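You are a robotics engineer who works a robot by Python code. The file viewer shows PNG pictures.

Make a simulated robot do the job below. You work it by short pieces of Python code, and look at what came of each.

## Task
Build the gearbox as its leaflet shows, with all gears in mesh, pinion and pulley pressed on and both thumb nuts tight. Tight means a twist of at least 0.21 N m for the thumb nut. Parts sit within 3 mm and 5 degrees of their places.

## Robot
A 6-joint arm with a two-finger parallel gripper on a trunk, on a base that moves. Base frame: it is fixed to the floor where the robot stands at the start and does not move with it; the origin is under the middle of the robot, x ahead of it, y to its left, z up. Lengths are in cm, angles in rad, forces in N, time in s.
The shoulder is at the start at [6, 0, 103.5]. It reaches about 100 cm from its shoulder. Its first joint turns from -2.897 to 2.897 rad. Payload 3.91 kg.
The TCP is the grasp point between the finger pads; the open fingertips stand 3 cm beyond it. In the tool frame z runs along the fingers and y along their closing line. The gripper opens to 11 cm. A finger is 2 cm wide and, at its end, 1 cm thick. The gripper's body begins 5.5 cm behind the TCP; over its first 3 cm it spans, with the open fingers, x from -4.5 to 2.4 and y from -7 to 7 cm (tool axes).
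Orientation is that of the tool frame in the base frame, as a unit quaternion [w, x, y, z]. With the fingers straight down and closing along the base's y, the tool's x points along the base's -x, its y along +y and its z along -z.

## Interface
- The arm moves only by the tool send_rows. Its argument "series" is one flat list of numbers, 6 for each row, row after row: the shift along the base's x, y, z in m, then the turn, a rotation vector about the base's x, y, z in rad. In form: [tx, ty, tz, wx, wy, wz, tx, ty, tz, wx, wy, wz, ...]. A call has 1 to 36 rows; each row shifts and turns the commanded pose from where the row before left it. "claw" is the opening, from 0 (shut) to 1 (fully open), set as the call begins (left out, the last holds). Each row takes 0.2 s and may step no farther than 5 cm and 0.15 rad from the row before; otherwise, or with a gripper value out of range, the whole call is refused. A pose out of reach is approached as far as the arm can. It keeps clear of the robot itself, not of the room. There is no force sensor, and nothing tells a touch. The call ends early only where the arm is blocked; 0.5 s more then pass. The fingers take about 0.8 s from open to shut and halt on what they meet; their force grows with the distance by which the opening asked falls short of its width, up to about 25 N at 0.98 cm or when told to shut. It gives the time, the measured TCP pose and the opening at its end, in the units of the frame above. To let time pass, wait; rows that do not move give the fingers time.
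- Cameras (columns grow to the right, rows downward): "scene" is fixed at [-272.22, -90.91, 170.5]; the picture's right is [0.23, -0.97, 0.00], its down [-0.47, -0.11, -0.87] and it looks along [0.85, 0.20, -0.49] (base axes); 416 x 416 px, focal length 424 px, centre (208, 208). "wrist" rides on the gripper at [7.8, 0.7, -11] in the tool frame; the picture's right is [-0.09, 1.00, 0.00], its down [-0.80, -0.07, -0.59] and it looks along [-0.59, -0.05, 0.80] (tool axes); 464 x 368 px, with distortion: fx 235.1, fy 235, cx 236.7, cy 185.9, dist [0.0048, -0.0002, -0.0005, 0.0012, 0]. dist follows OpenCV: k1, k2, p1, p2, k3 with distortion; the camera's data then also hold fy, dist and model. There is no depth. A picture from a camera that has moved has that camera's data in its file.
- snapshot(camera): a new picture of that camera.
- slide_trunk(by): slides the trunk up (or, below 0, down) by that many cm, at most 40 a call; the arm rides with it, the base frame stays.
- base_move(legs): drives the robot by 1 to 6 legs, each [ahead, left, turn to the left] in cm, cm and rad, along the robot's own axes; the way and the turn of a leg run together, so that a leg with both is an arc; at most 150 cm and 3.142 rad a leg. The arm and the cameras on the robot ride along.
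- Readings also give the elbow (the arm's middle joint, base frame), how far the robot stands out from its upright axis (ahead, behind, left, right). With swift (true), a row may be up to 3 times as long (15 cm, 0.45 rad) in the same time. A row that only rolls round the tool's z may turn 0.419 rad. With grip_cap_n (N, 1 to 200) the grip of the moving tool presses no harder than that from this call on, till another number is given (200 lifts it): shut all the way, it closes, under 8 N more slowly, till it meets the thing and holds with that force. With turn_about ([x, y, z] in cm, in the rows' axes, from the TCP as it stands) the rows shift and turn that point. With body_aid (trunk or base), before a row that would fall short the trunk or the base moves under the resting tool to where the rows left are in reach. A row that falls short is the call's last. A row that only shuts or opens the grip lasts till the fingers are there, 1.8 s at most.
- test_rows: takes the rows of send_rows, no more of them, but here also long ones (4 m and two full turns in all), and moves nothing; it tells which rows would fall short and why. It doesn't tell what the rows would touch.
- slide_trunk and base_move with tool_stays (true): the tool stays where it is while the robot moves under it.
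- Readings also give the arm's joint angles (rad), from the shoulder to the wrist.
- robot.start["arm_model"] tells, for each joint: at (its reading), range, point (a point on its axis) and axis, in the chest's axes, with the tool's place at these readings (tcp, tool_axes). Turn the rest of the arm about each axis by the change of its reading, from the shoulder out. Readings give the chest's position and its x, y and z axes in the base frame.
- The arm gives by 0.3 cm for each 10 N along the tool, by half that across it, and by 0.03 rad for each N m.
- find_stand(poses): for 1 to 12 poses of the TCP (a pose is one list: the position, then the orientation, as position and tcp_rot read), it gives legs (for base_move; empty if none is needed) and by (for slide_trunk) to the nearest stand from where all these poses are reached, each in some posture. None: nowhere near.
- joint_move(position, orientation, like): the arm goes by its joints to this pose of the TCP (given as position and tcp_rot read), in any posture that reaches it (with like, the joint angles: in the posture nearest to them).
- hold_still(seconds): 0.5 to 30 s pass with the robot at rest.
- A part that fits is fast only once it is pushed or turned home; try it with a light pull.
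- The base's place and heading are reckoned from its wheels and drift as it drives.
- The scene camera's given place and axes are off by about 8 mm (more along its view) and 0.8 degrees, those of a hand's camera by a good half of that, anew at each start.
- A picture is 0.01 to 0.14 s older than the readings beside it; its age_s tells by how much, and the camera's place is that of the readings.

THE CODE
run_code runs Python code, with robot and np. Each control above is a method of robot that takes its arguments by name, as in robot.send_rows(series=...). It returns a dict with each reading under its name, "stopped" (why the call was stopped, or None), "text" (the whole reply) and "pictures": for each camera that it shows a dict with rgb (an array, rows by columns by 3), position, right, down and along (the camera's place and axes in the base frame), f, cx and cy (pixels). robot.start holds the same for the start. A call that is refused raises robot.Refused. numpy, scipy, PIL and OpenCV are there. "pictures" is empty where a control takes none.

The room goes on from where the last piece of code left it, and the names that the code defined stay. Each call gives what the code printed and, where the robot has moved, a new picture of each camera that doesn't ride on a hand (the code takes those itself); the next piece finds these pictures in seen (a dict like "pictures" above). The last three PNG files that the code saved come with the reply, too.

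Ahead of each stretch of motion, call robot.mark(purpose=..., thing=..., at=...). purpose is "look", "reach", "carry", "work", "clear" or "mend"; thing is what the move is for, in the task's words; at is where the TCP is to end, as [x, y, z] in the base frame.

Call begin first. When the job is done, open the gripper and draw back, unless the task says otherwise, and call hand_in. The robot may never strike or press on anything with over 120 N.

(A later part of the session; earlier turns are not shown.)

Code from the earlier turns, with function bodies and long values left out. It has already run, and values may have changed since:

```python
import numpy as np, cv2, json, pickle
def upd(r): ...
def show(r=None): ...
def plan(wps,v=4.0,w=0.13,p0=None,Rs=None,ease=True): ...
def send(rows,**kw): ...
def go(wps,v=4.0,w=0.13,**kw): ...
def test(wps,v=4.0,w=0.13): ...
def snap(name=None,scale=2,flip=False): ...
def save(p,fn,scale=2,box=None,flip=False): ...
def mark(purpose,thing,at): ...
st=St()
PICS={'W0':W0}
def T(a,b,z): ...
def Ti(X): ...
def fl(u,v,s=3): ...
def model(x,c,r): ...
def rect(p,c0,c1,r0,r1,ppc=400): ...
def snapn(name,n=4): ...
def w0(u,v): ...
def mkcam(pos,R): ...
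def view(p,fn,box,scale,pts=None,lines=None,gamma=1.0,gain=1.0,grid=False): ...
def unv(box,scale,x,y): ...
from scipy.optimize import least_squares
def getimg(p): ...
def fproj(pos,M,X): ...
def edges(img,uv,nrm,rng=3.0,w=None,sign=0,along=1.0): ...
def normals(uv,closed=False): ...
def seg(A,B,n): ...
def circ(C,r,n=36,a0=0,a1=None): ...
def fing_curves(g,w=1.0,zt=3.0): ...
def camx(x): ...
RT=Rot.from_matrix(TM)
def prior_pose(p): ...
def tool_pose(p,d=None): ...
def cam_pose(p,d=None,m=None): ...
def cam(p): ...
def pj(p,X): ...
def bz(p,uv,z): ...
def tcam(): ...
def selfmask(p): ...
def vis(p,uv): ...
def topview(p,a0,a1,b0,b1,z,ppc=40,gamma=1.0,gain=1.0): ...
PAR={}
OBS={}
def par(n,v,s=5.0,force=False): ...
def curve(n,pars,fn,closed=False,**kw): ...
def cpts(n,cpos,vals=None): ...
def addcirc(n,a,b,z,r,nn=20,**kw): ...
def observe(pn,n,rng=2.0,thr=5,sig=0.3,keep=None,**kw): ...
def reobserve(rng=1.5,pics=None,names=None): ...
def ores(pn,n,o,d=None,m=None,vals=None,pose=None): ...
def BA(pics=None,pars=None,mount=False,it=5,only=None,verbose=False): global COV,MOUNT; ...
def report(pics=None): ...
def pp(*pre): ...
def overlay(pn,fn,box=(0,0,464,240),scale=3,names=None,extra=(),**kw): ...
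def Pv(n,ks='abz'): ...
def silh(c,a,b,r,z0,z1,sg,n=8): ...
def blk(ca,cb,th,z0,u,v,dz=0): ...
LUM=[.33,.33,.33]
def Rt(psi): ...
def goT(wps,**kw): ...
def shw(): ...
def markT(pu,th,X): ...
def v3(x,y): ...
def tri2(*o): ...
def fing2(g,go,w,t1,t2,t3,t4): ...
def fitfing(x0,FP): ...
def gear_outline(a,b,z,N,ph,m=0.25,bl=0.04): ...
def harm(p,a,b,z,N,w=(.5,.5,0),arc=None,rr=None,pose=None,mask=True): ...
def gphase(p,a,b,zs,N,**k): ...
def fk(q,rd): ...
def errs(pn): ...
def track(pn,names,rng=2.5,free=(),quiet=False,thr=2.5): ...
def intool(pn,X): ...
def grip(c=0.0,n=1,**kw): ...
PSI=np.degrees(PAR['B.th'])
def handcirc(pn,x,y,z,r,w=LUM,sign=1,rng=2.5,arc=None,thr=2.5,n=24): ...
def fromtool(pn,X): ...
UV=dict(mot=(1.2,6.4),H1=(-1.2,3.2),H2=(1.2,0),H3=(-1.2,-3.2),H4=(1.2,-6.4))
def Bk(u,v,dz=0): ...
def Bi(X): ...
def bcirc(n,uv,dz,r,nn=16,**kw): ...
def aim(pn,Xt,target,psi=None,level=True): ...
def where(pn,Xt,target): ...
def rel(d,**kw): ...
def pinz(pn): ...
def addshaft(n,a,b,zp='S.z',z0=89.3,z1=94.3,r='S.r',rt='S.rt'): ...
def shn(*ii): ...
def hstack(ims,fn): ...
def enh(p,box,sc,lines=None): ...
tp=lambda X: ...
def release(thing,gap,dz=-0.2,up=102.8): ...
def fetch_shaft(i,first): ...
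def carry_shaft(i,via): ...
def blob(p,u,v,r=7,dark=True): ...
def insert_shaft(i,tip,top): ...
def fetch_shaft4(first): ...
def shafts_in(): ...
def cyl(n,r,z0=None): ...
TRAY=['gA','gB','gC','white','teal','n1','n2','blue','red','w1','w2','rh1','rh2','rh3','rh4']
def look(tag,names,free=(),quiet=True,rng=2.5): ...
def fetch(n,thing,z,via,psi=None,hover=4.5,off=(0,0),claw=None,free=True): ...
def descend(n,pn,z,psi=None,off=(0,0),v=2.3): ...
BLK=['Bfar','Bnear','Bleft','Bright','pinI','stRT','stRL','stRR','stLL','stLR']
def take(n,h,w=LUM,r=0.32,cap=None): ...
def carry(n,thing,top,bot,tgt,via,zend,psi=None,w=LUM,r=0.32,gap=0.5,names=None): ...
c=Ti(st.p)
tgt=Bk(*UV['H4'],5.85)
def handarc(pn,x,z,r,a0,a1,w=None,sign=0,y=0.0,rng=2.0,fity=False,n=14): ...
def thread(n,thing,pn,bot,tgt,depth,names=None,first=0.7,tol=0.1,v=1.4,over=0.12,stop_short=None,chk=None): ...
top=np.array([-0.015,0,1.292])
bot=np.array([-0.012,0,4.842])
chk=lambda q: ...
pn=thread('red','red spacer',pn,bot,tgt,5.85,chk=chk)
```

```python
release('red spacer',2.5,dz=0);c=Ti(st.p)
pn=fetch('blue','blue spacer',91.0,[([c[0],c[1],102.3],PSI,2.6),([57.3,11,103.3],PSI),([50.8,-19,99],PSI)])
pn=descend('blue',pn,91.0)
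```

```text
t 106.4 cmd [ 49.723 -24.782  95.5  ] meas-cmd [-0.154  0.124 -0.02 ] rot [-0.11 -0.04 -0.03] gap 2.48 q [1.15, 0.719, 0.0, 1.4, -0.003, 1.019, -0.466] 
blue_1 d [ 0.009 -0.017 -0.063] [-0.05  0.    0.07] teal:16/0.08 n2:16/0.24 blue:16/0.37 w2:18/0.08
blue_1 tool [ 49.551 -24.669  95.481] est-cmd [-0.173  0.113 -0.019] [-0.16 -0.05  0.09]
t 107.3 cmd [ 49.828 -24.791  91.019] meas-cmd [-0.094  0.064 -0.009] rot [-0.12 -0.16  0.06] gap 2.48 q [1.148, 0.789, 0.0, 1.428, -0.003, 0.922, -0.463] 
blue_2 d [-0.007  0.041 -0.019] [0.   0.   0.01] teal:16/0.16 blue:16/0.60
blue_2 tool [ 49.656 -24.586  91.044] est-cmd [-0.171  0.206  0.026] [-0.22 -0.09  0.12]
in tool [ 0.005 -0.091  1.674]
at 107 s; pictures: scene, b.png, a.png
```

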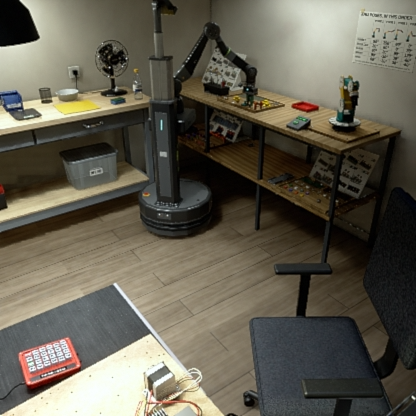

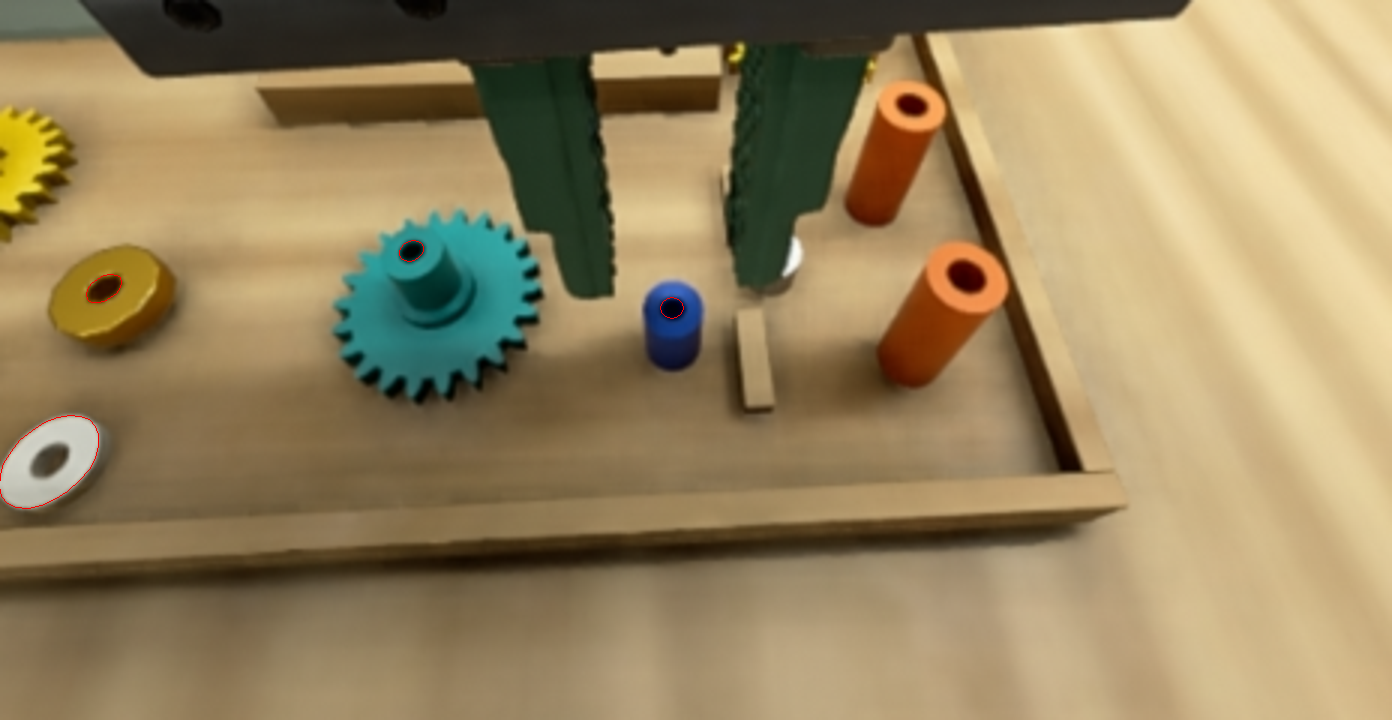

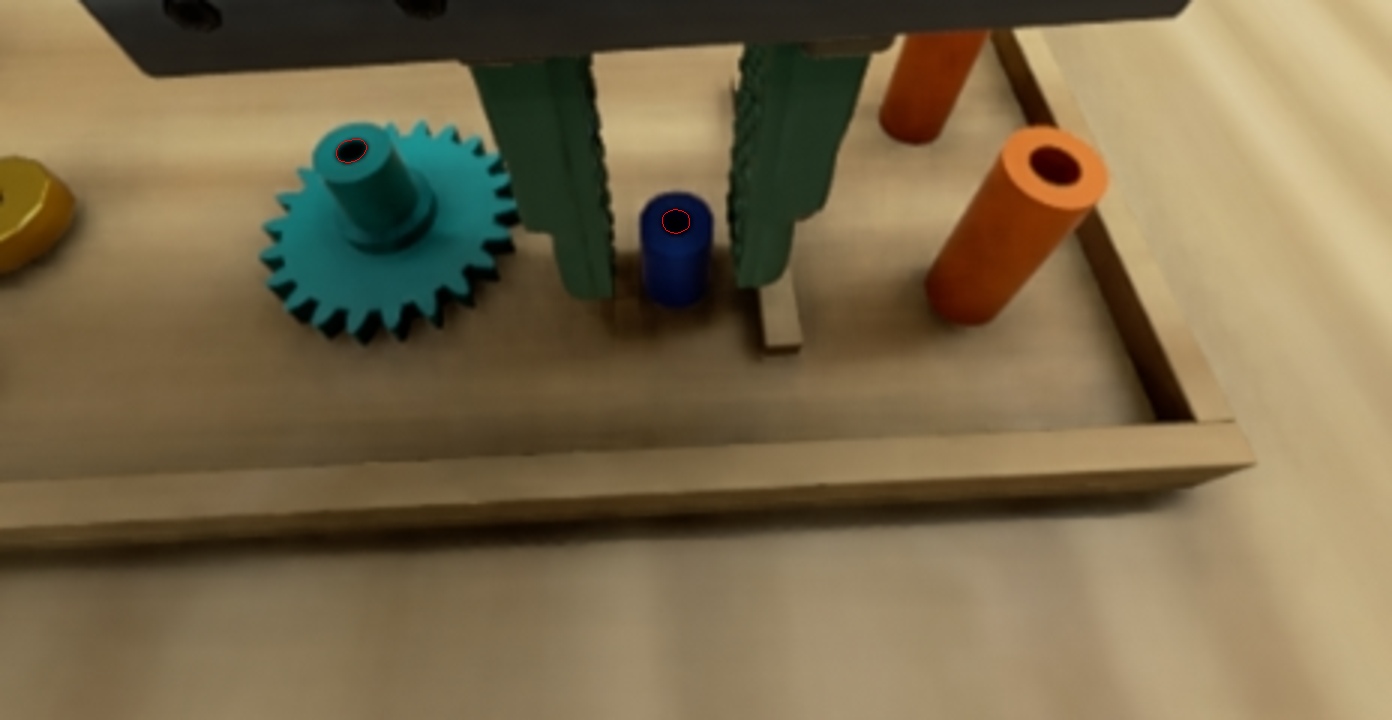

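```python
O1,e=tri2(('T1',fl(1211,719)),('blue_1',v3(911,104)),('S4b',v3(1083,482)));print(O1,e)
O2,e=tri2(('T1',fl(1291,866)),('blue_1',v3(966,277)),('blue_2',v3(1055,166)));print(O2,e)
par('O.z',(O1[2]+O2[2])/2);par('O.r',0.42,0.1)
addcirc('o1',*O1[:2],'O.z','O.r',16,w=[1,0,0],sign=1);addcirc('o2',*O2[:2],'O.z','O.r',16,w=[1,0,0],sign=1)
for q in['T1','blue_1','blue_2','S4a','S4b','S3b']:
    for n in['o1','o2']: observe(q,n,2.5,thr=2.5)
OBS.pop(('blue_2','blue'),None)
for i in range(2): BA(['blue_1','blue_2'],['o1.a','o1.b','o2.a','o2.b','O.z','O.r','blue.a','blue.b']);reobserve(1.5,names=['o1','o2'])
pp('o1','o2','O.','blue');report(['blue_1','blue_2']);TRAY+=['o1','o2']
def take2(n,h,r=0.8,ztop=None):
    grip(0)
    if n in TRAY: TRAY.remove(n)
    pn=look(n+'_',TRAY,quiet=False);X=intool(pn,Pv(n) if ztop is None else [*Pv(n,'ab'),ztop]);a=handarc(pn,X[0],X[2],r,130,230,fity=True);print('expected',X,'arc',a)
    x=0.5*(X[0]+a[0]) if abs(X[0]-a[0])<0.05 else a[0]
    t,R=tool_pose(PICS[pn]);dn=R.inv().apply([0,0,-1]);top=np.array([x,0,X[2]]);return top,top+h*np.array([dn[0],0,1])
def carry2(n,thing,top,bot,tgt,via,zend,psi=None,r=0.8,gap=0.5,names=None):
    psi=PSI if psi is None else psi
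    Rw=RT*Rt(psi);Pt=np.array(tgt)+[0,0,gap]-Rw.apply(bot);markT('carry',thing,[Pt[0],Pt[1],zend])
    goT(via+[(Pt+[0.05,-0.17,0],psi,2.0)]);shw()
    pn=look(n+'_',BLK+['gA','w1','n1'] if names is None else names,quiet=False)
    print('top',top,handarc(pn,top[0],top[2],r,130,230,fity=True),'bot',bot,handarc(pn,bot[0],bot[2],r,-55,55,fity=True))
    where(pn,bot,tgt);overlay(pn,'a.png',gamma=0.7,extra=[circ(fromtool(pn,bot),r),circ(fromtool(pn,top),r),circ(tgt,0.17)]);return pn
top,bot=take2('blue',2.48)
c=Ti(st.p);tgt=Bk(*UV['H3'],5.85)
pn=carry2('blue','blue spacer',top,bot,tgt,[([c[0],c[1],94],None,3),([50.5,-20,99],PSI),([54.5,10,105.6],PSI),([55.1,17,105.3],PSI)],97.1)
```

```text
[ 54.093 -31.459  91.872] [0.025970015066960193, 0.01345297211943612, 0.02003012045927898]
[ 48.913 -31.416  91.769] [0.01722659966536583, 0.006022022880544321, 0.011726218009996904]
blue.a=49.654(0.008)  blue.b=-24.678(0.009)  blue.z=89.370  blue.r=0.290  O.z=91.880(0.018)  O.r=0.432(0.003)  o1.a=54.074(0.006)  o1.b=-31.461(0.012)  o2.a=48.880(0.011)  o2.b=-31.368(0.017)
blue_1 d [ 0.007 -0.014 -0.069] [-0.04 -0.    0.06] teal:16/0.09 n2:16/0.24 blue:16/0.37 w2:18/0.09 o1:11/0.13 o2:16/0.09
blue_2 d [-0.008  0.035 -0.004] [-0.03  0.01  0.04] teal:16/0.16 o2:16/0.08
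t 107.8 cmd [ 49.828 -24.791  91.019] meas-cmd [-0.223  0.23   0.051] rot [-0.16 -0.05  0.06] gap 1.43 q [1.148, 0.791, 0.0, 1.428, -0.003, 0.922, -0.463] 
blue_3 d [ 0.09   0.018 -0.001] [-0.02  0.01  0.03] teal:16/0.14 o2:16/0.12
blue_3 tool [ 49.637 -24.581  91.014] est-cmd [-0.191  0.21  -0.005] [-0.21 -0.04  0.16]
expected [-0.015 -0.095  1.644] arc [ 0.024 -0.003 14.     0.105]
t 111.9 cmd [ 55.21   19.53  103.399] meas-cmd [-0.071  0.085 -0.269] rot [ 0.    0.   -0.03] gap 1.43 q [0.283, 0.614, 0.0, 1.326, -0.002, 1.203, 0.401] 
blue_4 d [-0.018  0.003  0.015] [-0.08 -0.03  0.05] Bfar:12/0.35 Bnear:23/0.32 Bleft:12/0.06 Bright:12/0.20 pinI:16/0.14 stRT:12/0.17 stRL:9/0.13 stRR:6/0.57 stLL:10/0.65 stLR:6/0.48 gA:16/0.19 w1:24/0.18 n1:16/0.21
blue_4 tool [ 55.118  19.655 103.285] est-cmd [-0.092  0.125 -0.114] [-0.13 -0.02  0.06]
top [0.004 0.    1.644] [ 0.018 -0.006 14.     0.083] bot [0.004 0.    4.124] [-0.027 -0.008 14.     0.197]
blue_4 part-target [-0.04  -0.055  0.386]
at 112 s; pictures: scene, a.png
```

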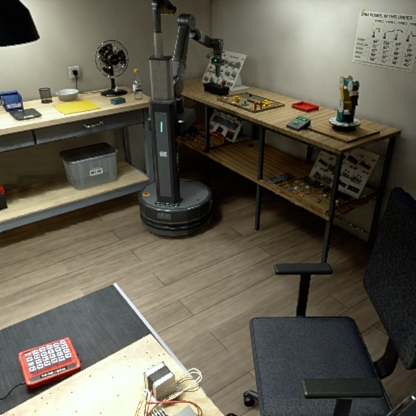

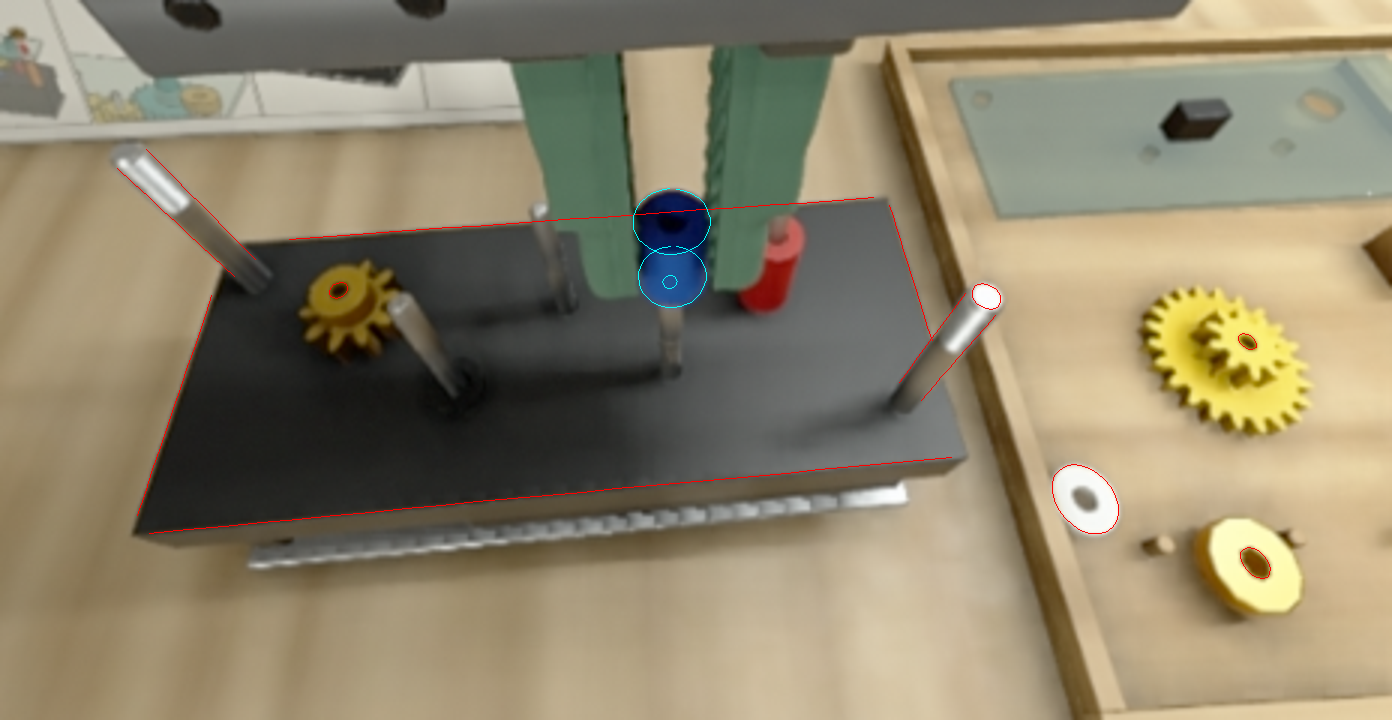

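```python
def thread(n,thing,pn,bot,tgt,depth,names=None,first=0.7,tol=0.1,v=1.4,over=0.1,stop_short=None,chk=None):
    names=BLK+['gA','w1','n1'] if names is None else names
    markT('work',thing,[tgt[0],tgt[1],tgt[2]-depth+bot[2]])
    P,R=aim(pn,bot,np.array(tgt)+[0,0,0.15]);goT([(P,R)],v=1)
    pn=look(n+'_',names);d=where(pn,bot,tgt)
    if np.hypot(d[0],d[1])>tol:
        rel([-d[0]*0.8,-d[1]*0.8,0.1-d[2]]);pn=look(n+'_',names);d=where(pn,bot,tgt)
        if np.hypot(d[0],d[1])>tol: print('off');return pn
    rel([-d[0]*0.7,-d[1]*0.7,-d[2]-first],v=0.3)
    pn=look(n+'_',names);d=where(pn,bot,tgt)
    if d[2]>-first+0.22: print('blocked');return pn
    if chk is not None and not chk(pn): print('shifted in hand');return pn
    dz=-depth-d[2]+(-over if stop_short is None else stop_short)
    c=Ti(st.p)-[d[0]*0.7,d[1]*0.7,0];goT([(c+[0,0,dz+0.5],None,v),(c+[0,0,dz],None,0.5)]);shw()
    pn=look(n+'_',names,quiet=False);d=where(pn,bot,np.array(tgt)-[0,0,depth]);return pn
pn=thread('blue','blue spacer',pn,bot,tgt,5.85)
overlay(pn,'a.png',gamma=0.7,extra=[circ(Bk(*UV['H3'],2.48),0.8),circ(Bk(*UV['H3'],0),0.8)])
```

```text
blue_5 part-target [-0.053 -0.03   0.302]
t 114.2 cmd [ 55.287  19.605 102.161] meas-cmd [-0.046  0.136  0.029] rot [-0.15  0.07  0.08] gap 1.43 q [0.283, 0.628, 0.0, 1.339, -0.002, 1.176, 0.401] 
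blue_6 part-target [-0.019 -0.029 -0.751]
t 115.4 cmd [55.301 19.625 96.961] meas-cmd [-0.098 -0.009  0.149] rot [-0.11 -0.04  0.08] gap 1.43 q [0.283, 0.693, 0.0, 1.393, -0.002, 1.056, 0.401] 
blue_7 d [0.024 0.048 0.021] [-0.05  0.06 -0.06] Bfar:13/0.11 Bnear:23/0.31 Bleft:7/0.04 Bright:12/0.36 pinI:16/0.08 stRT:11/0.09 stRL:9/0.24 stRR:10/0.36 stLL:5/0.12 stLR:3/0.38 gA:8/0.15 w1:22/0.35
blue_7 tool [55.185 19.673 97.099] est-cmd [-0.116  0.048  0.138] [-0.15  0.01  0.06]
blue_7 part-target [ 0.025 -0.037  0.051]
at 115 s; pictures: scene, a.png
```

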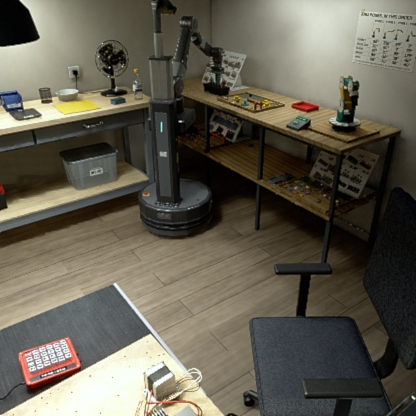

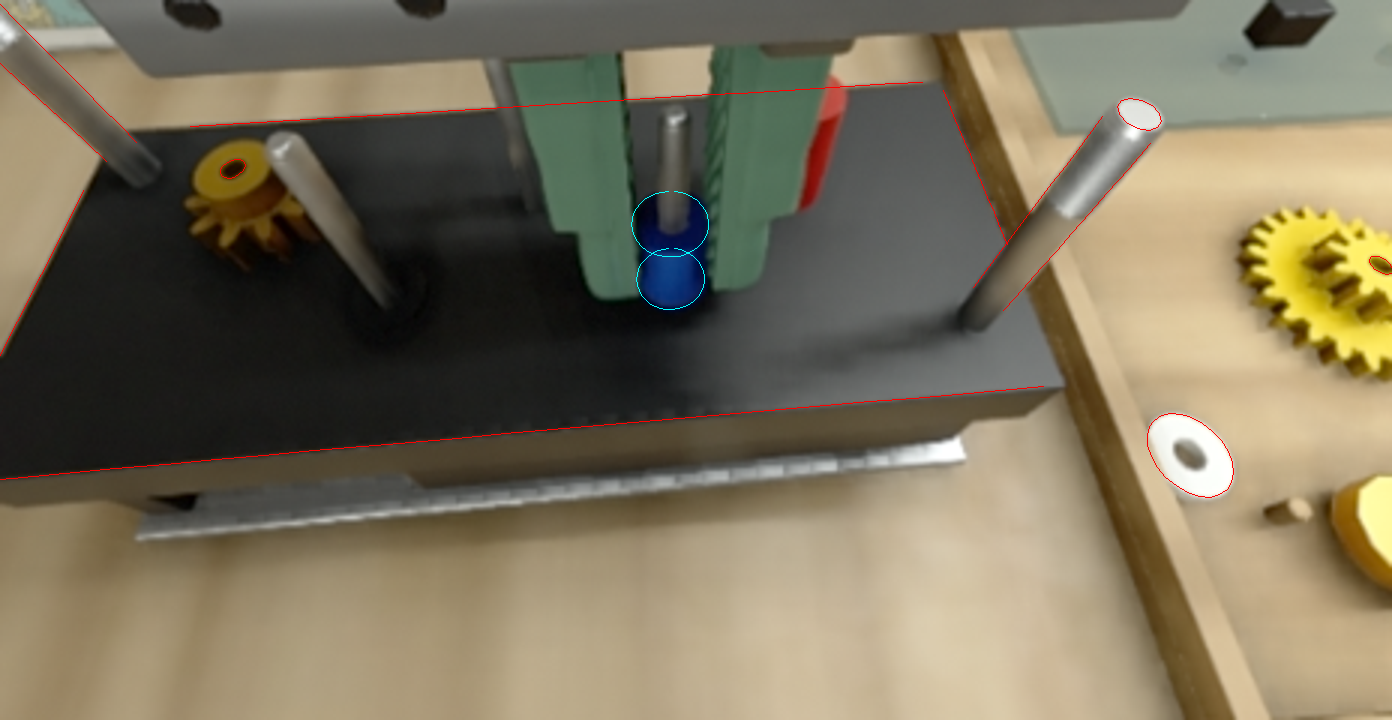

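```python
release('blue spacer',2.4,dz=0);c=Ti(st.p)
pn=fetch('white','white spacer',90.5,[([c[0],c[1],102.3],PSI,2.6),([55.3,17,104.3],PSI),([55,9,104],PSI),([52.2,-23,99.5],PSI)],hover=5.3)
pn=descend('white',pn,90.5)
```

```text
t 121.0 cmd [ 51.867 -27.871  95.8  ] meas-cmd [-0.03   0.061  0.05 ] rot [-0.19  0.17 -0.03] gap 2.45 q [1.182, 0.78, 0.0, 1.272, -0.003, 1.087, -0.497] 
white_1 d [-0.008  0.006 -0.012] [ 0.05 -0.05 -0.01] gC:4/0.17 white:16/0.10 teal:16/0.08 rh1:16/0.19 rh2:16/0.19 o2:16/0.10
white_1 tool [ 51.784 -27.703  95.82 ] est-cmd [-0.083  0.168  0.02 ] [-0.13  0.08  0.04]
t 122.2 cmd [ 51.879 -27.938  90.48 ] meas-cmd [0.177 0.118 0.14 ] rot [-0.32  0.25  0.38] gap 2.45 q [1.183, 0.86, 0.0, 1.299, -0.002, 0.981, -0.499] 
white_2 d [-0.03  -0.041 -0.019] [ 0.05 -0.02 -0.1 ] white:16/0.11 teal:16/0.22 o2:16/0.21
white_2 tool [ 51.955 -27.829  90.578] est-cmd [0.076 0.109 0.098] [-0.14  0.17  0.16]
in tool [0.153 0.063 2.333]
at 122 s; pictures: scene, b.png, a.png
```

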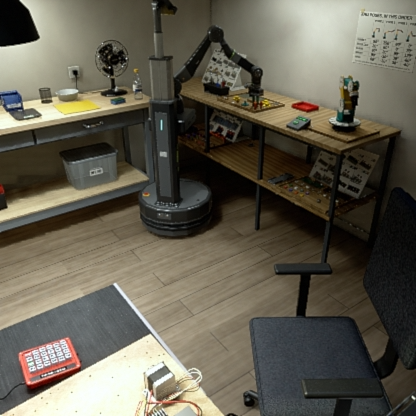

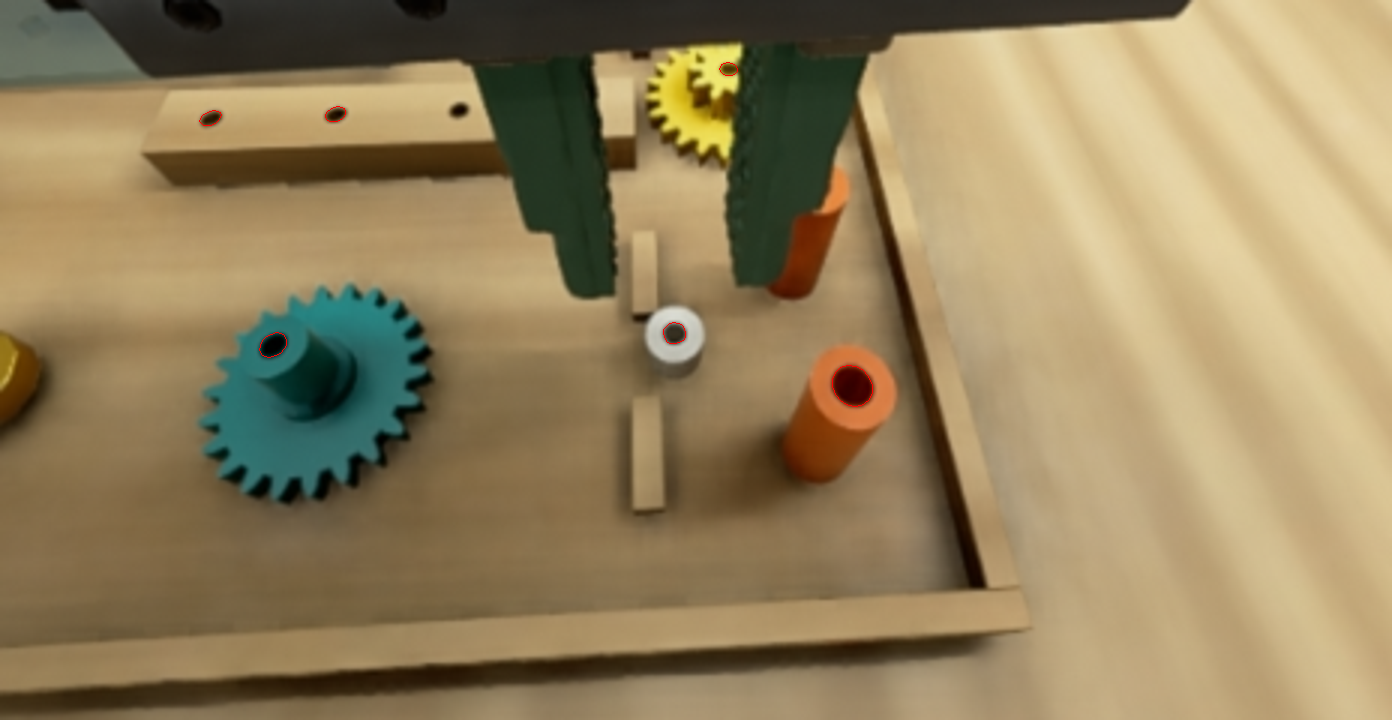

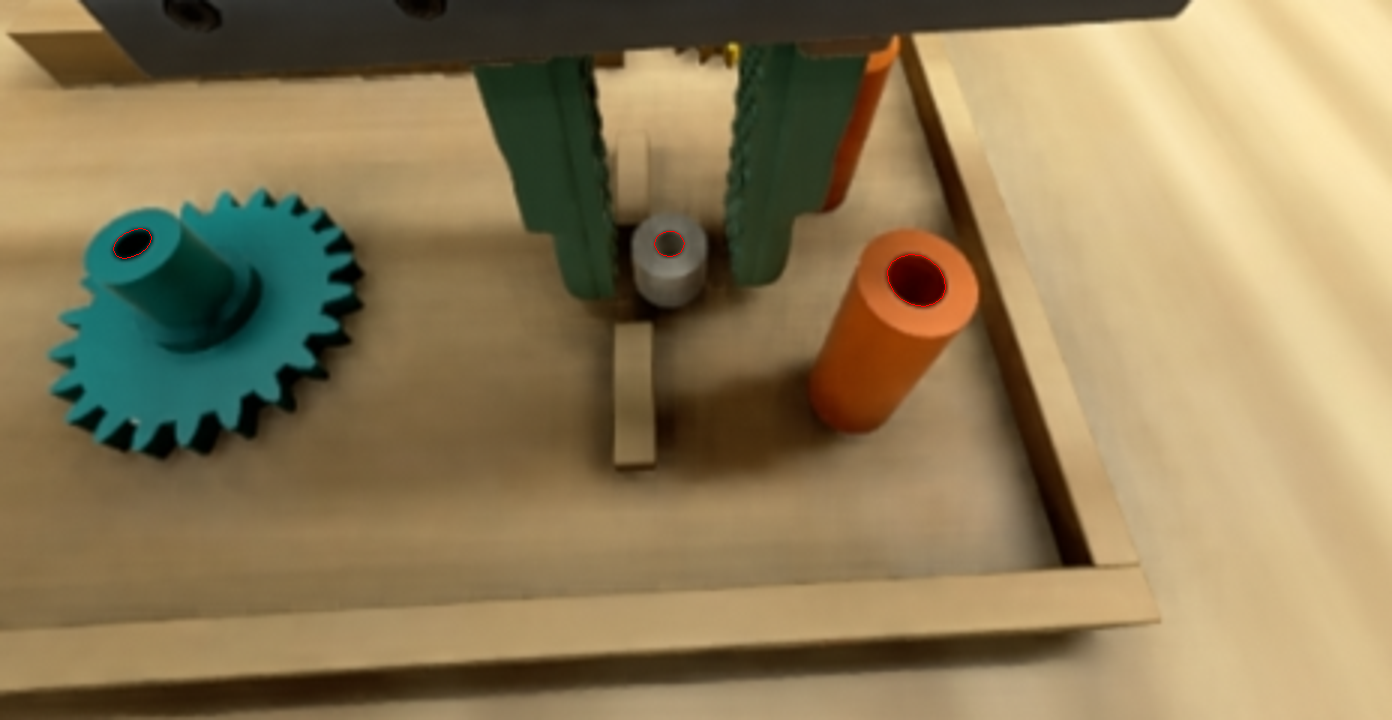

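```python
top,bot=take2('white',1.38);print(handcirc('white_3',*top,0.32))
c=Ti(st.p);tgt=Bk(*UV['H2'],5.85)
pn=carry2('white','white spacer',top,bot,tgt,[([c[0],c[1],93.5],None,3),([52.3,-24,98],PSI),([56.8,10,104.6],PSI),([57.5,20,104.3],PSI)],96.6);print(handcirc(pn,*top,0.32))
```

```text
t 123.0 cmd [ 51.879 -27.938  90.48 ] meas-cmd [0.17  0.126 0.14 ] rot [0.02 0.02 0.23] gap 1.49 q [1.183, 0.86, 0.0, 1.299, 0.0, 0.983, -0.501] 
white_3 d [-0.04 -0.04 -0.03] [ 0.02 -0.   -0.01] teal:16/0.27 o2:16/0.19
white_3 tool [ 51.95  -27.816  90.575] est-cmd [0.07  0.122 0.095] [0.06 0.07 0.18]
expected [0.152 0.042 2.329] arc [ 0.149 -0.002 13.     0.149]
hand white_3 [ 0.145 -0.005  0.301] 23 0.38
[ 0.145 -0.005  2.329]
t 127.7 cmd [ 57.681  22.789 102.984] meas-cmd [ 0.232 -0.033 -0.074] rot [-0.11 -0.04  0.19] gap 1.46 q [0.251, 0.691, 0.0, 1.21, 0.0, 1.243, 0.431] 
white_4 d [-0.038  0.1    0.003] [ 0.02 -0.01 -0.05] Bfar:17/0.10 Bnear:15/0.30 Bleft:12/0.09 Bright:11/0.27 pinI:16/0.14 stRT:12/0.15 stRL:10/0.17 stRR:6/0.32 stLL:10/0.63 stLR:9/0.32 gA:4/0.09 w1:23/0.37
white_4 tool [ 57.786  22.829 102.846] est-cmd [ 0.105  0.04  -0.139] [-0.04  0.02  0.08]
top [0.151 0.    2.329] [ 0.16  -0.007 14.     0.083] bot [0.151 0.    3.709] [ 0.157 -0.004 14.     0.069]
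white_4 part-target [ 0.154 -0.133  0.361]
hand white_4 [0.229 0.012 0.245] 21 0.43
[0.229 0.012 2.329]
at 128 s; pictures: scene, a.png
```

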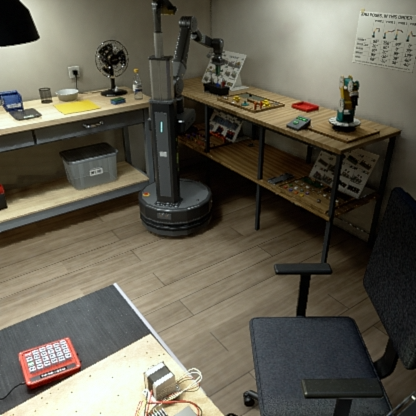

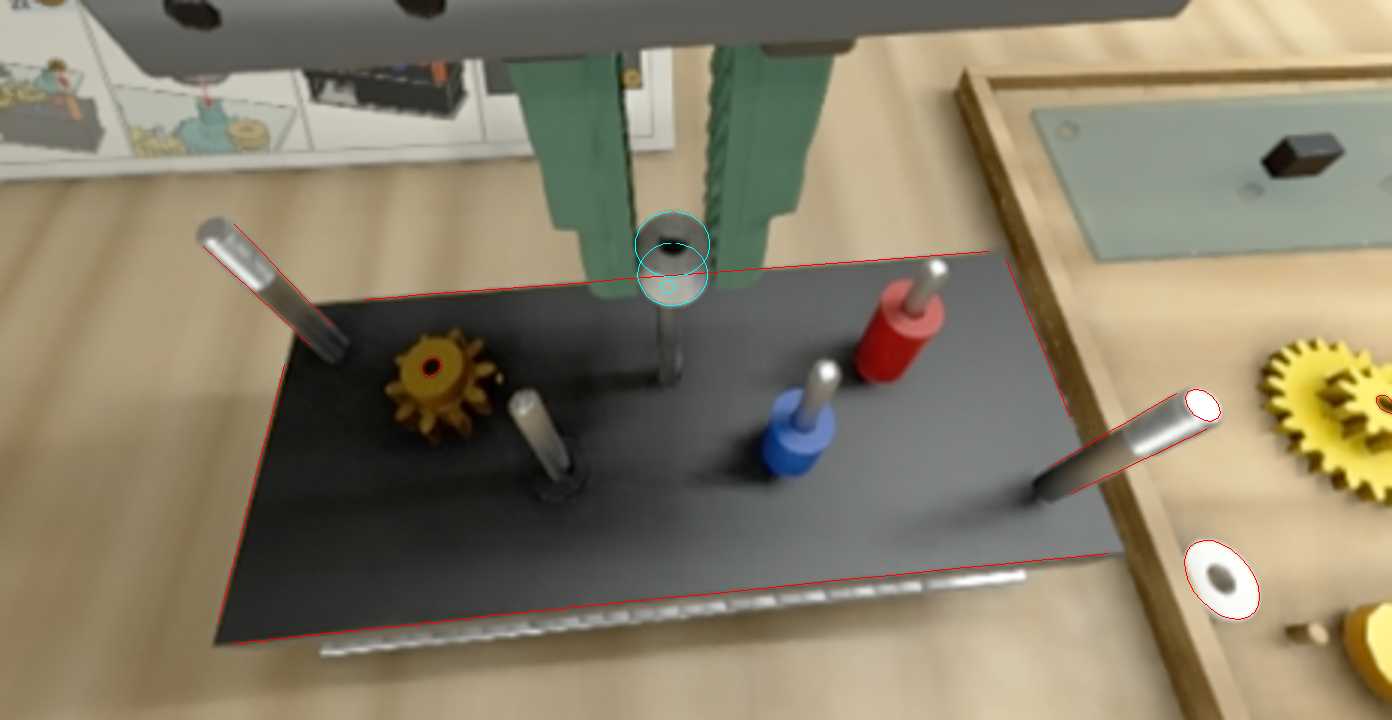

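```python
pn=thread('white','white spacer',pn,bot,tgt,5.85)
overlay(pn,'a.png',gamma=0.7,extra=[circ(Bk(*UV['H2'],1.38),0.8),circ(Bk(*UV['H2'],0),0.8)])
z0=PAR['B.z0']
for q in['S2d','S3d','S4d','red_4','blue_4','white_4','white_5',pn]:
    print(q,gphase(PICS[q],*Bk(*UV['mot'])[:2],np.arange(z0+1.1,z0+1.5,0.02),10,w=(1,0,0)))
zs=np.arange(87.4,89.2,0.02)
for g,qs in[('gA',['T1','S1a','S1b','S4d','red_4','blue_4']),('gB',['T1','S1a','S1b']),('gC',['S1a','S2a','S2b','S3b','S4a','S4b'])]:
    for q in qs: print(g,q,gphase(PICS[q],*Pv(g,'ab'),zs,22,w=(.5,.5,-.7)),gphase(PICS[q],*Pv(g,'ab'),zs,10,w=(.5,.5,0)))
```

```text
white_5 part-target [-0.062  0.033  0.212]
t 129.5 cmd [ 57.57   22.899 101.86 ] meas-cmd [ 0.055 -0.007 -0.11 ] rot [-0.11 -0.04  0.19] gap 1.46 q [0.248, 0.7, 0.0, 1.227, 0.0, 1.215, 0.436] 
white_6 part-target [-0.042  0.014 -0.702]
t 130.8 cmd [57.6   22.889 96.612] meas-cmd [ 0.05   0.05  -0.022] rot [-0.11 -0.04  0.19] gap 1.46 q [0.246, 0.761, 0.0, 1.281, -0.002, 1.1, 0.436] 
white_7 d [-0.062 -0.011 -0.024] [ 0.05 -0.01 -0.09] Bfar:13/0.36 Bnear:24/0.42 Bleft:12/0.10 Bright:10/0.79 pinI:16/0.09 stRL:8/0.13 stRR:6/0.18 stLL:6/0.16 stLR:5/0.23 w1:10/0.62
white_7 tool [57.584 22.992 96.666] est-cmd [-0.015  0.103  0.054] [-0.   -0.01  0.05]
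white_7 part-target [-0.045  0.032  0.032]
S2d (94.245, -9.22, 9.2)
S3d (94.245, -8.0, 7.4)
S4d (94.225, -9.01, 9.2)
red_4 (94.205, -8.29, 9.6)
blue_4 (94.245, -8.84, 12.2)
white_4 (94.245, -8.96, 9.9)
white_5 (94.245, -9.11, 10.3)
white_7 (94.225, -9.14, 9.0)
gA T1 (87.66, -4.74, 11.7) (88.92, -17.65, 16.5)
gA S1a (87.62, -4.79, 18.3) (88.86, -17.88, 18.8)
gA S1b (87.62, -4.73, 22.2) (88.86, -17.6, 17.5)
gA S4d (87.64, -4.78, 17.6) (88.86, -17.86, 21.1)
gA red_4 (87.64, -4.84, 15.1) (88.86, -17.51, 19.8)
gA blue_4 (87.66, -4.79, 14.9) (88.86, -17.59, 19.7)
gB T1 (87.66, 4.24, 7.2) (88.88, -12.57, 13.2)
gB S1a (87.64, 4.32, 13.7) (88.86, -12.15, 19.3)
gB S1b (87.68, 3.87, 17.7) (88.86, -11.75, 30.7)
gC S1a (87.66, -7.58, 13.3) (88.88, 9.2, 16.4)
gC S2a (87.66, -7.55, 13.6) (88.88, 8.92, 22.0)
gC S2b (87.66, -7.64, 12.5) (88.88, 9.36, 23.2)
gC S3b (87.66, -7.37, 20.3) (88.9, 8.92, 24.0)
gC S4a (87.66, -7.36, 16.4) (88.9, 9.15, 19.6)
gC S4b (87.66, -7.44, 19.7) (88.94, 7.74, 19.6)
at 131 s; pictures: scene, a.png
```

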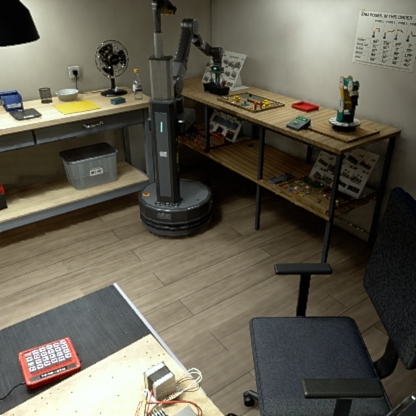

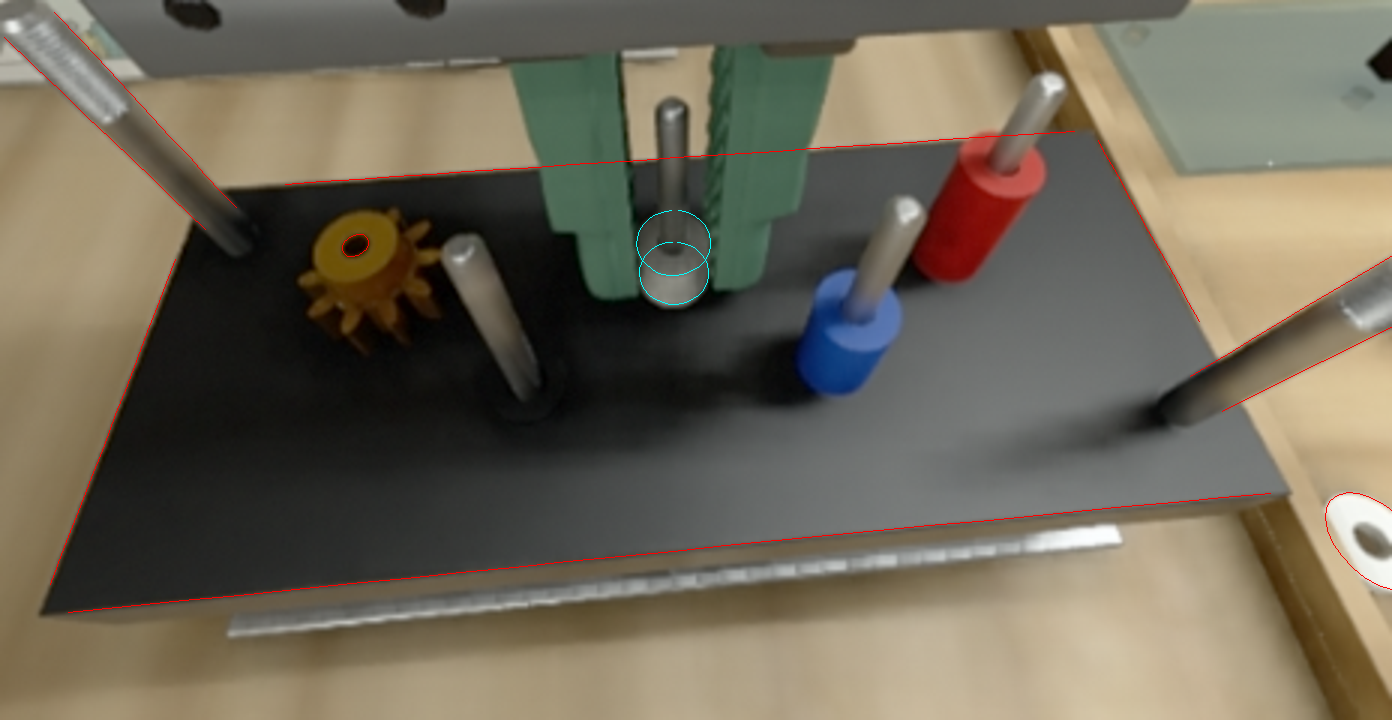

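```python
def meshphase(ph1,A,B):
    al=np.degrees(np.arctan2(B[1]-A[1],B[0]-A[0]));d1=(ph1-al+18)%36-18
    return (al+180-d1*10/22+180/22+180/22)%(360/22)-180/22
PH={'gA':(-4.78,-17.8),'gB':(4.25,-12.1),'gC':(-7.5,9.0)}
print(meshphase(-8.8,Bk(*UV['mot']),Bk(*UV['H1'])))
release('white spacer',2.6,dz=0);c=Ti(st.p)
psi=PH['gA'][1]
goT([([c[0],c[1],102.3],PSI,2.6)])
pn=fetch('gA','first yellow gear',91.0,[([57.8,19,103.2],0),([57.8,9,103],-8),([56.7,1,99],-15)],psi=psi,claw=3.8)
pn=descend('gA',pn,91.0,psi=psi)
```

```text
-6.749372841724602
t 135.2 cmd [56.469 -2.245 95.5  ] meas-cmd [0.015 0.083 0.06 ] rot [-0.18  0.31 -0.01] gap 3.75 q [0.698, 0.703, 0.0, 1.431, -0.003, 1.011, 0.323] 
gA_1 d [-0.031 -0.011 -0.123] [0.01 0.03 0.03] gA:16/0.11 teal:16/0.14 n1:13/0.41 n2:16/0.20 w1:18/0.18 w2:24/0.12 rh1:8/0.13 rh2:16/0.18 rh3:11/0.23
gA_1 tool [56.467 -2.158 95.479] est-cmd [-0.002  0.087 -0.021] [-0.09  0.27 -0.02]
t 136.1 cmd [56.401 -2.232 91.021] meas-cmd [ 0.001  0.104 -0.141] rot [-0.05  0.05 -0.03] gap 3.75 q [0.698, 0.773, 0.0, 1.468, -0.002, 0.897, 0.323] 
gA_2 d [ 0.051 -0.004 -0.018] [0.05 0.08 0.04] gA:16/0.17 gC:8/0.14 n1:10/0.81 n2:16/0.29 w1:18/0.15 w2:24/0.19
gA_2 tool [56.405 -2.067 90.903] est-cmd [ 0.004  0.164 -0.117] [-0.05  0.1   0.03]
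in tool [-0.012 -0.079  2.045]
at 136 s; pictures: scene, b.png, a.png
```

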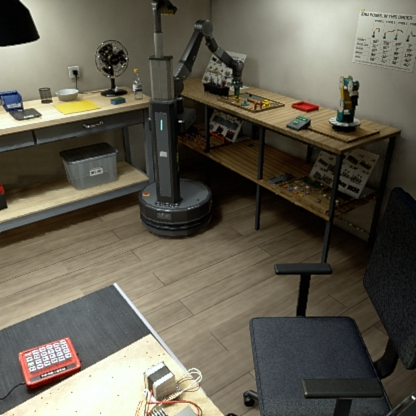

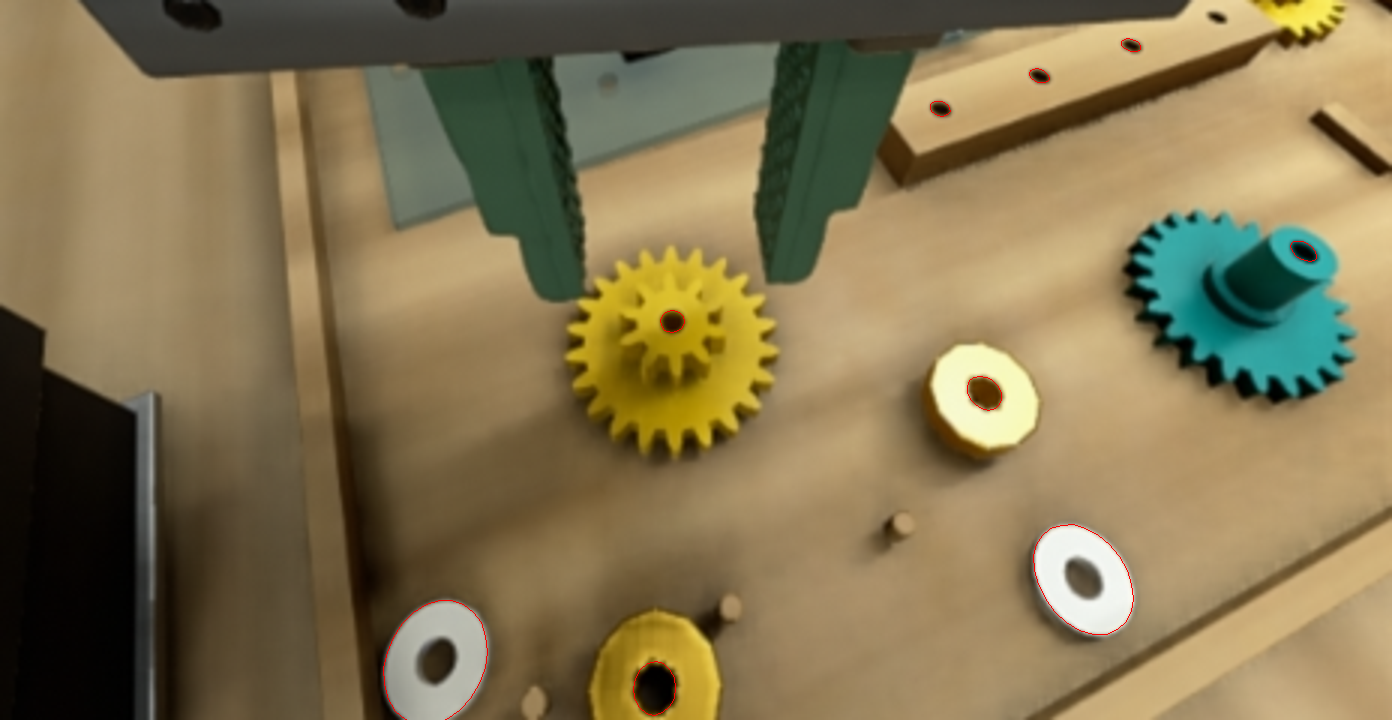

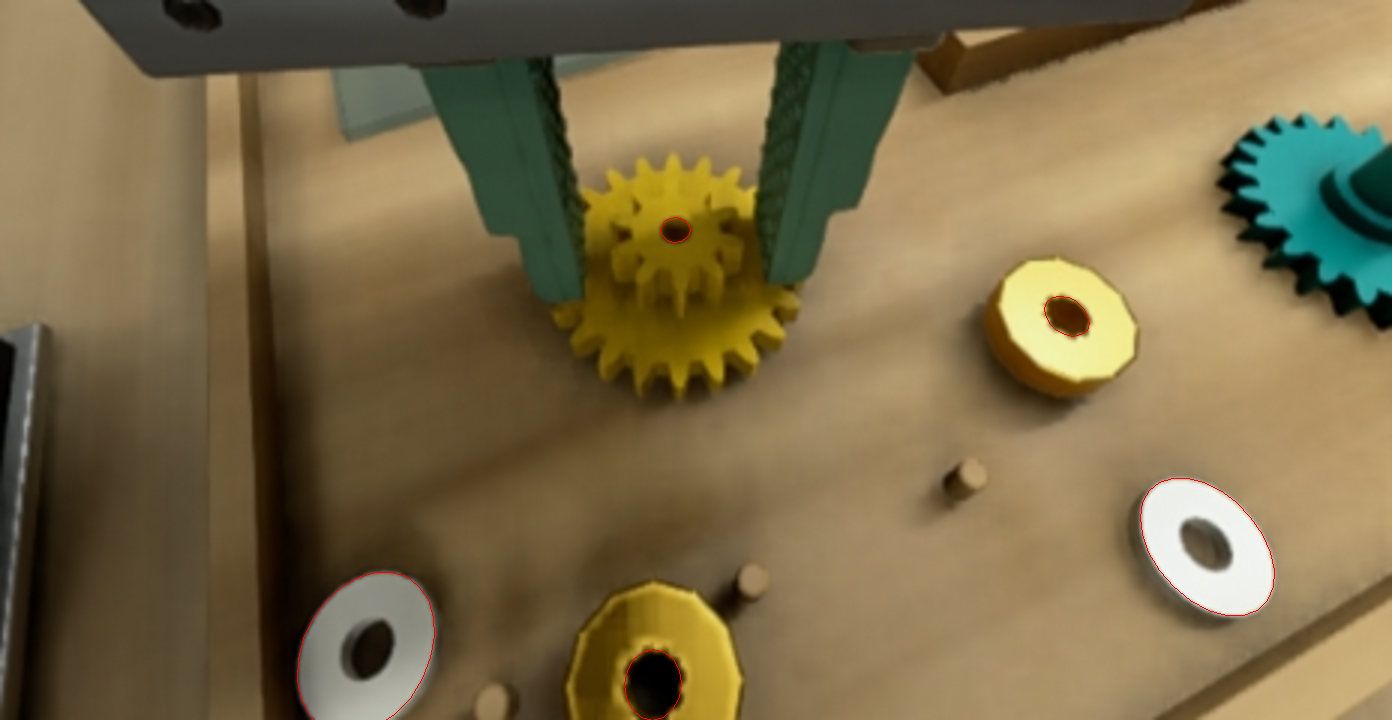

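```python
def handphase(pn,top,dz,N,w=(.5,.5,-.7)):
    return gphase(PICS[pn],top[0],top[1],np.arange(top[2]+dz-0.15,top[2]+dz+0.15,0.02),N,w=w,pose=tcam())
def takeg(n,h=2.0):
    grip(0);TRAY.remove(n)
    pn=look(n+'_',TRAY,quiet=False);X=intool(pn,[*Pv(n,'ab'),PAR['gA.z']]);top=handcirc(pn,X[0],0,X[2],0.31);print('expected',X)
    t,R=tool_pose(PICS[pn]);dn=R.inv().apply([0,0,-1]);top[1]=0
    ph=handphase(pn,top,1.2,22);print('big',ph,'small',handphase(pn,top,0,10,(.5,.5,0)))
    return top,top+h*np.array([dn[0],0,1]),ph[1]
def choosepsi(want,pht,near):
    s=360/22;x=want+pht;return x+s*np.round((near-x)/s)
def carryg(n,thing,top,bot,pht,tgt,via,zend,psi,gap=0.5,names=None,w=(.5,.5,-.7),dzw=1.2):
    Rw=RT*Rt(psi);Pt=np.array(tgt)+[0,0,gap]-Rw.apply(bot);markT('carry',thing,[Pt[0],Pt[1],zend])
    goT(via+[(Pt+[0.03,-0.12,0],psi,2.0)]);shw()
    pn=look(n+'_',BLK+['w1','n1'] if names is None else names,quiet=False)
    handcirc(pn,*top,0.31);print(top,handphase(pn,top,dzw,22,w));where(pn,bot,tgt)
    t,R=tool_pose(PICS[pn]);G=t+R.apply(gear_outline(top[0],0,top[2]+dzw,22,np.radians(pht)))
    overlay(pn,'a.png',gamma=0.7,extra=[G,circ(tgt,0.17)]);return pn
top,bot,pht=takeg('gA')
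want=meshphase(-8.8,Bk(*UV['mot']),Bk(*UV['H1']));psi=choosepsi(want,pht,0);print(psi)
c=Ti(st.p);tgt=Bk(*UV['H1'],5.85)
pn=carryg('gA','first yellow gear',top,bot,pht,tgt,[([c[0],c[1],94],None,3),([56.5,1,101.5],-14),([56.5,8,105.3],-10),([55.5,17,105.3],-6),([55,24,104.5],psi)],97.3,psi)
```

```text
t 136.8 cmd [56.401 -2.232 91.021] meas-cmd [ 0.042  0.087 -0.131] rot [-0.07  0.16 -0.03] gap 2.71 q [0.698, 0.773, 0.0, 1.466, -0.002, 0.899, 0.321] 
gA_3 d [ 0.03   0.015 -0.015] [-0.02  0.02  0.04] gC:8/0.12 n1:10/0.63 n2:16/0.33 w1:18/0.13 w2:24/0.16
gA_3 tool [56.432 -2.1   90.965] est-cmd [ 0.032  0.132 -0.055] [-0.08  0.13  0.04]
hand gA_3 [ 0.018 -0.005  0.319] 24 0.08
expected [ 0.023 -0.055  2.107]
big (3.437, 3.2, 17.3) small (2.157, 0.64, 5.5)
-3.549372841724602
t 139.8 cmd [ 55.057  25.977 103.381] meas-cmd [ 0.001 -0.122 -0.001] rot [-0.07  0.22  0.36] gap 2.7 q [0.18, 0.658, 0.0, 1.251, 0.002, 1.234, 0.586] 
gA_4 d [ 0.043 -0.02  -0.069] [ 0.03  0.01 -0.06] Bfar:7/0.17 Bnear:24/0.24 Bleft:12/0.16 Bright:12/0.09 pinI:6/0.65 stRT:12/0.15 stRL:10/0.13 stRR:8/0.27 stLL:6/0.27 stLR:10/0.83 w1:21/0.31
gA_4 tool [ 55.065  25.963 103.262] est-cmd [ 0.008 -0.014 -0.12 ] [0.01 0.23 0.27]
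hand gA_4 [ 0.013 -0.008  0.316] 19 0.1
[0.018 0.    2.107] (3.437, 3.19, 13.5)
gA_4 part-target [ 0.022 -0.133  0.381]
at 140 s; pictures: scene, a.png
```

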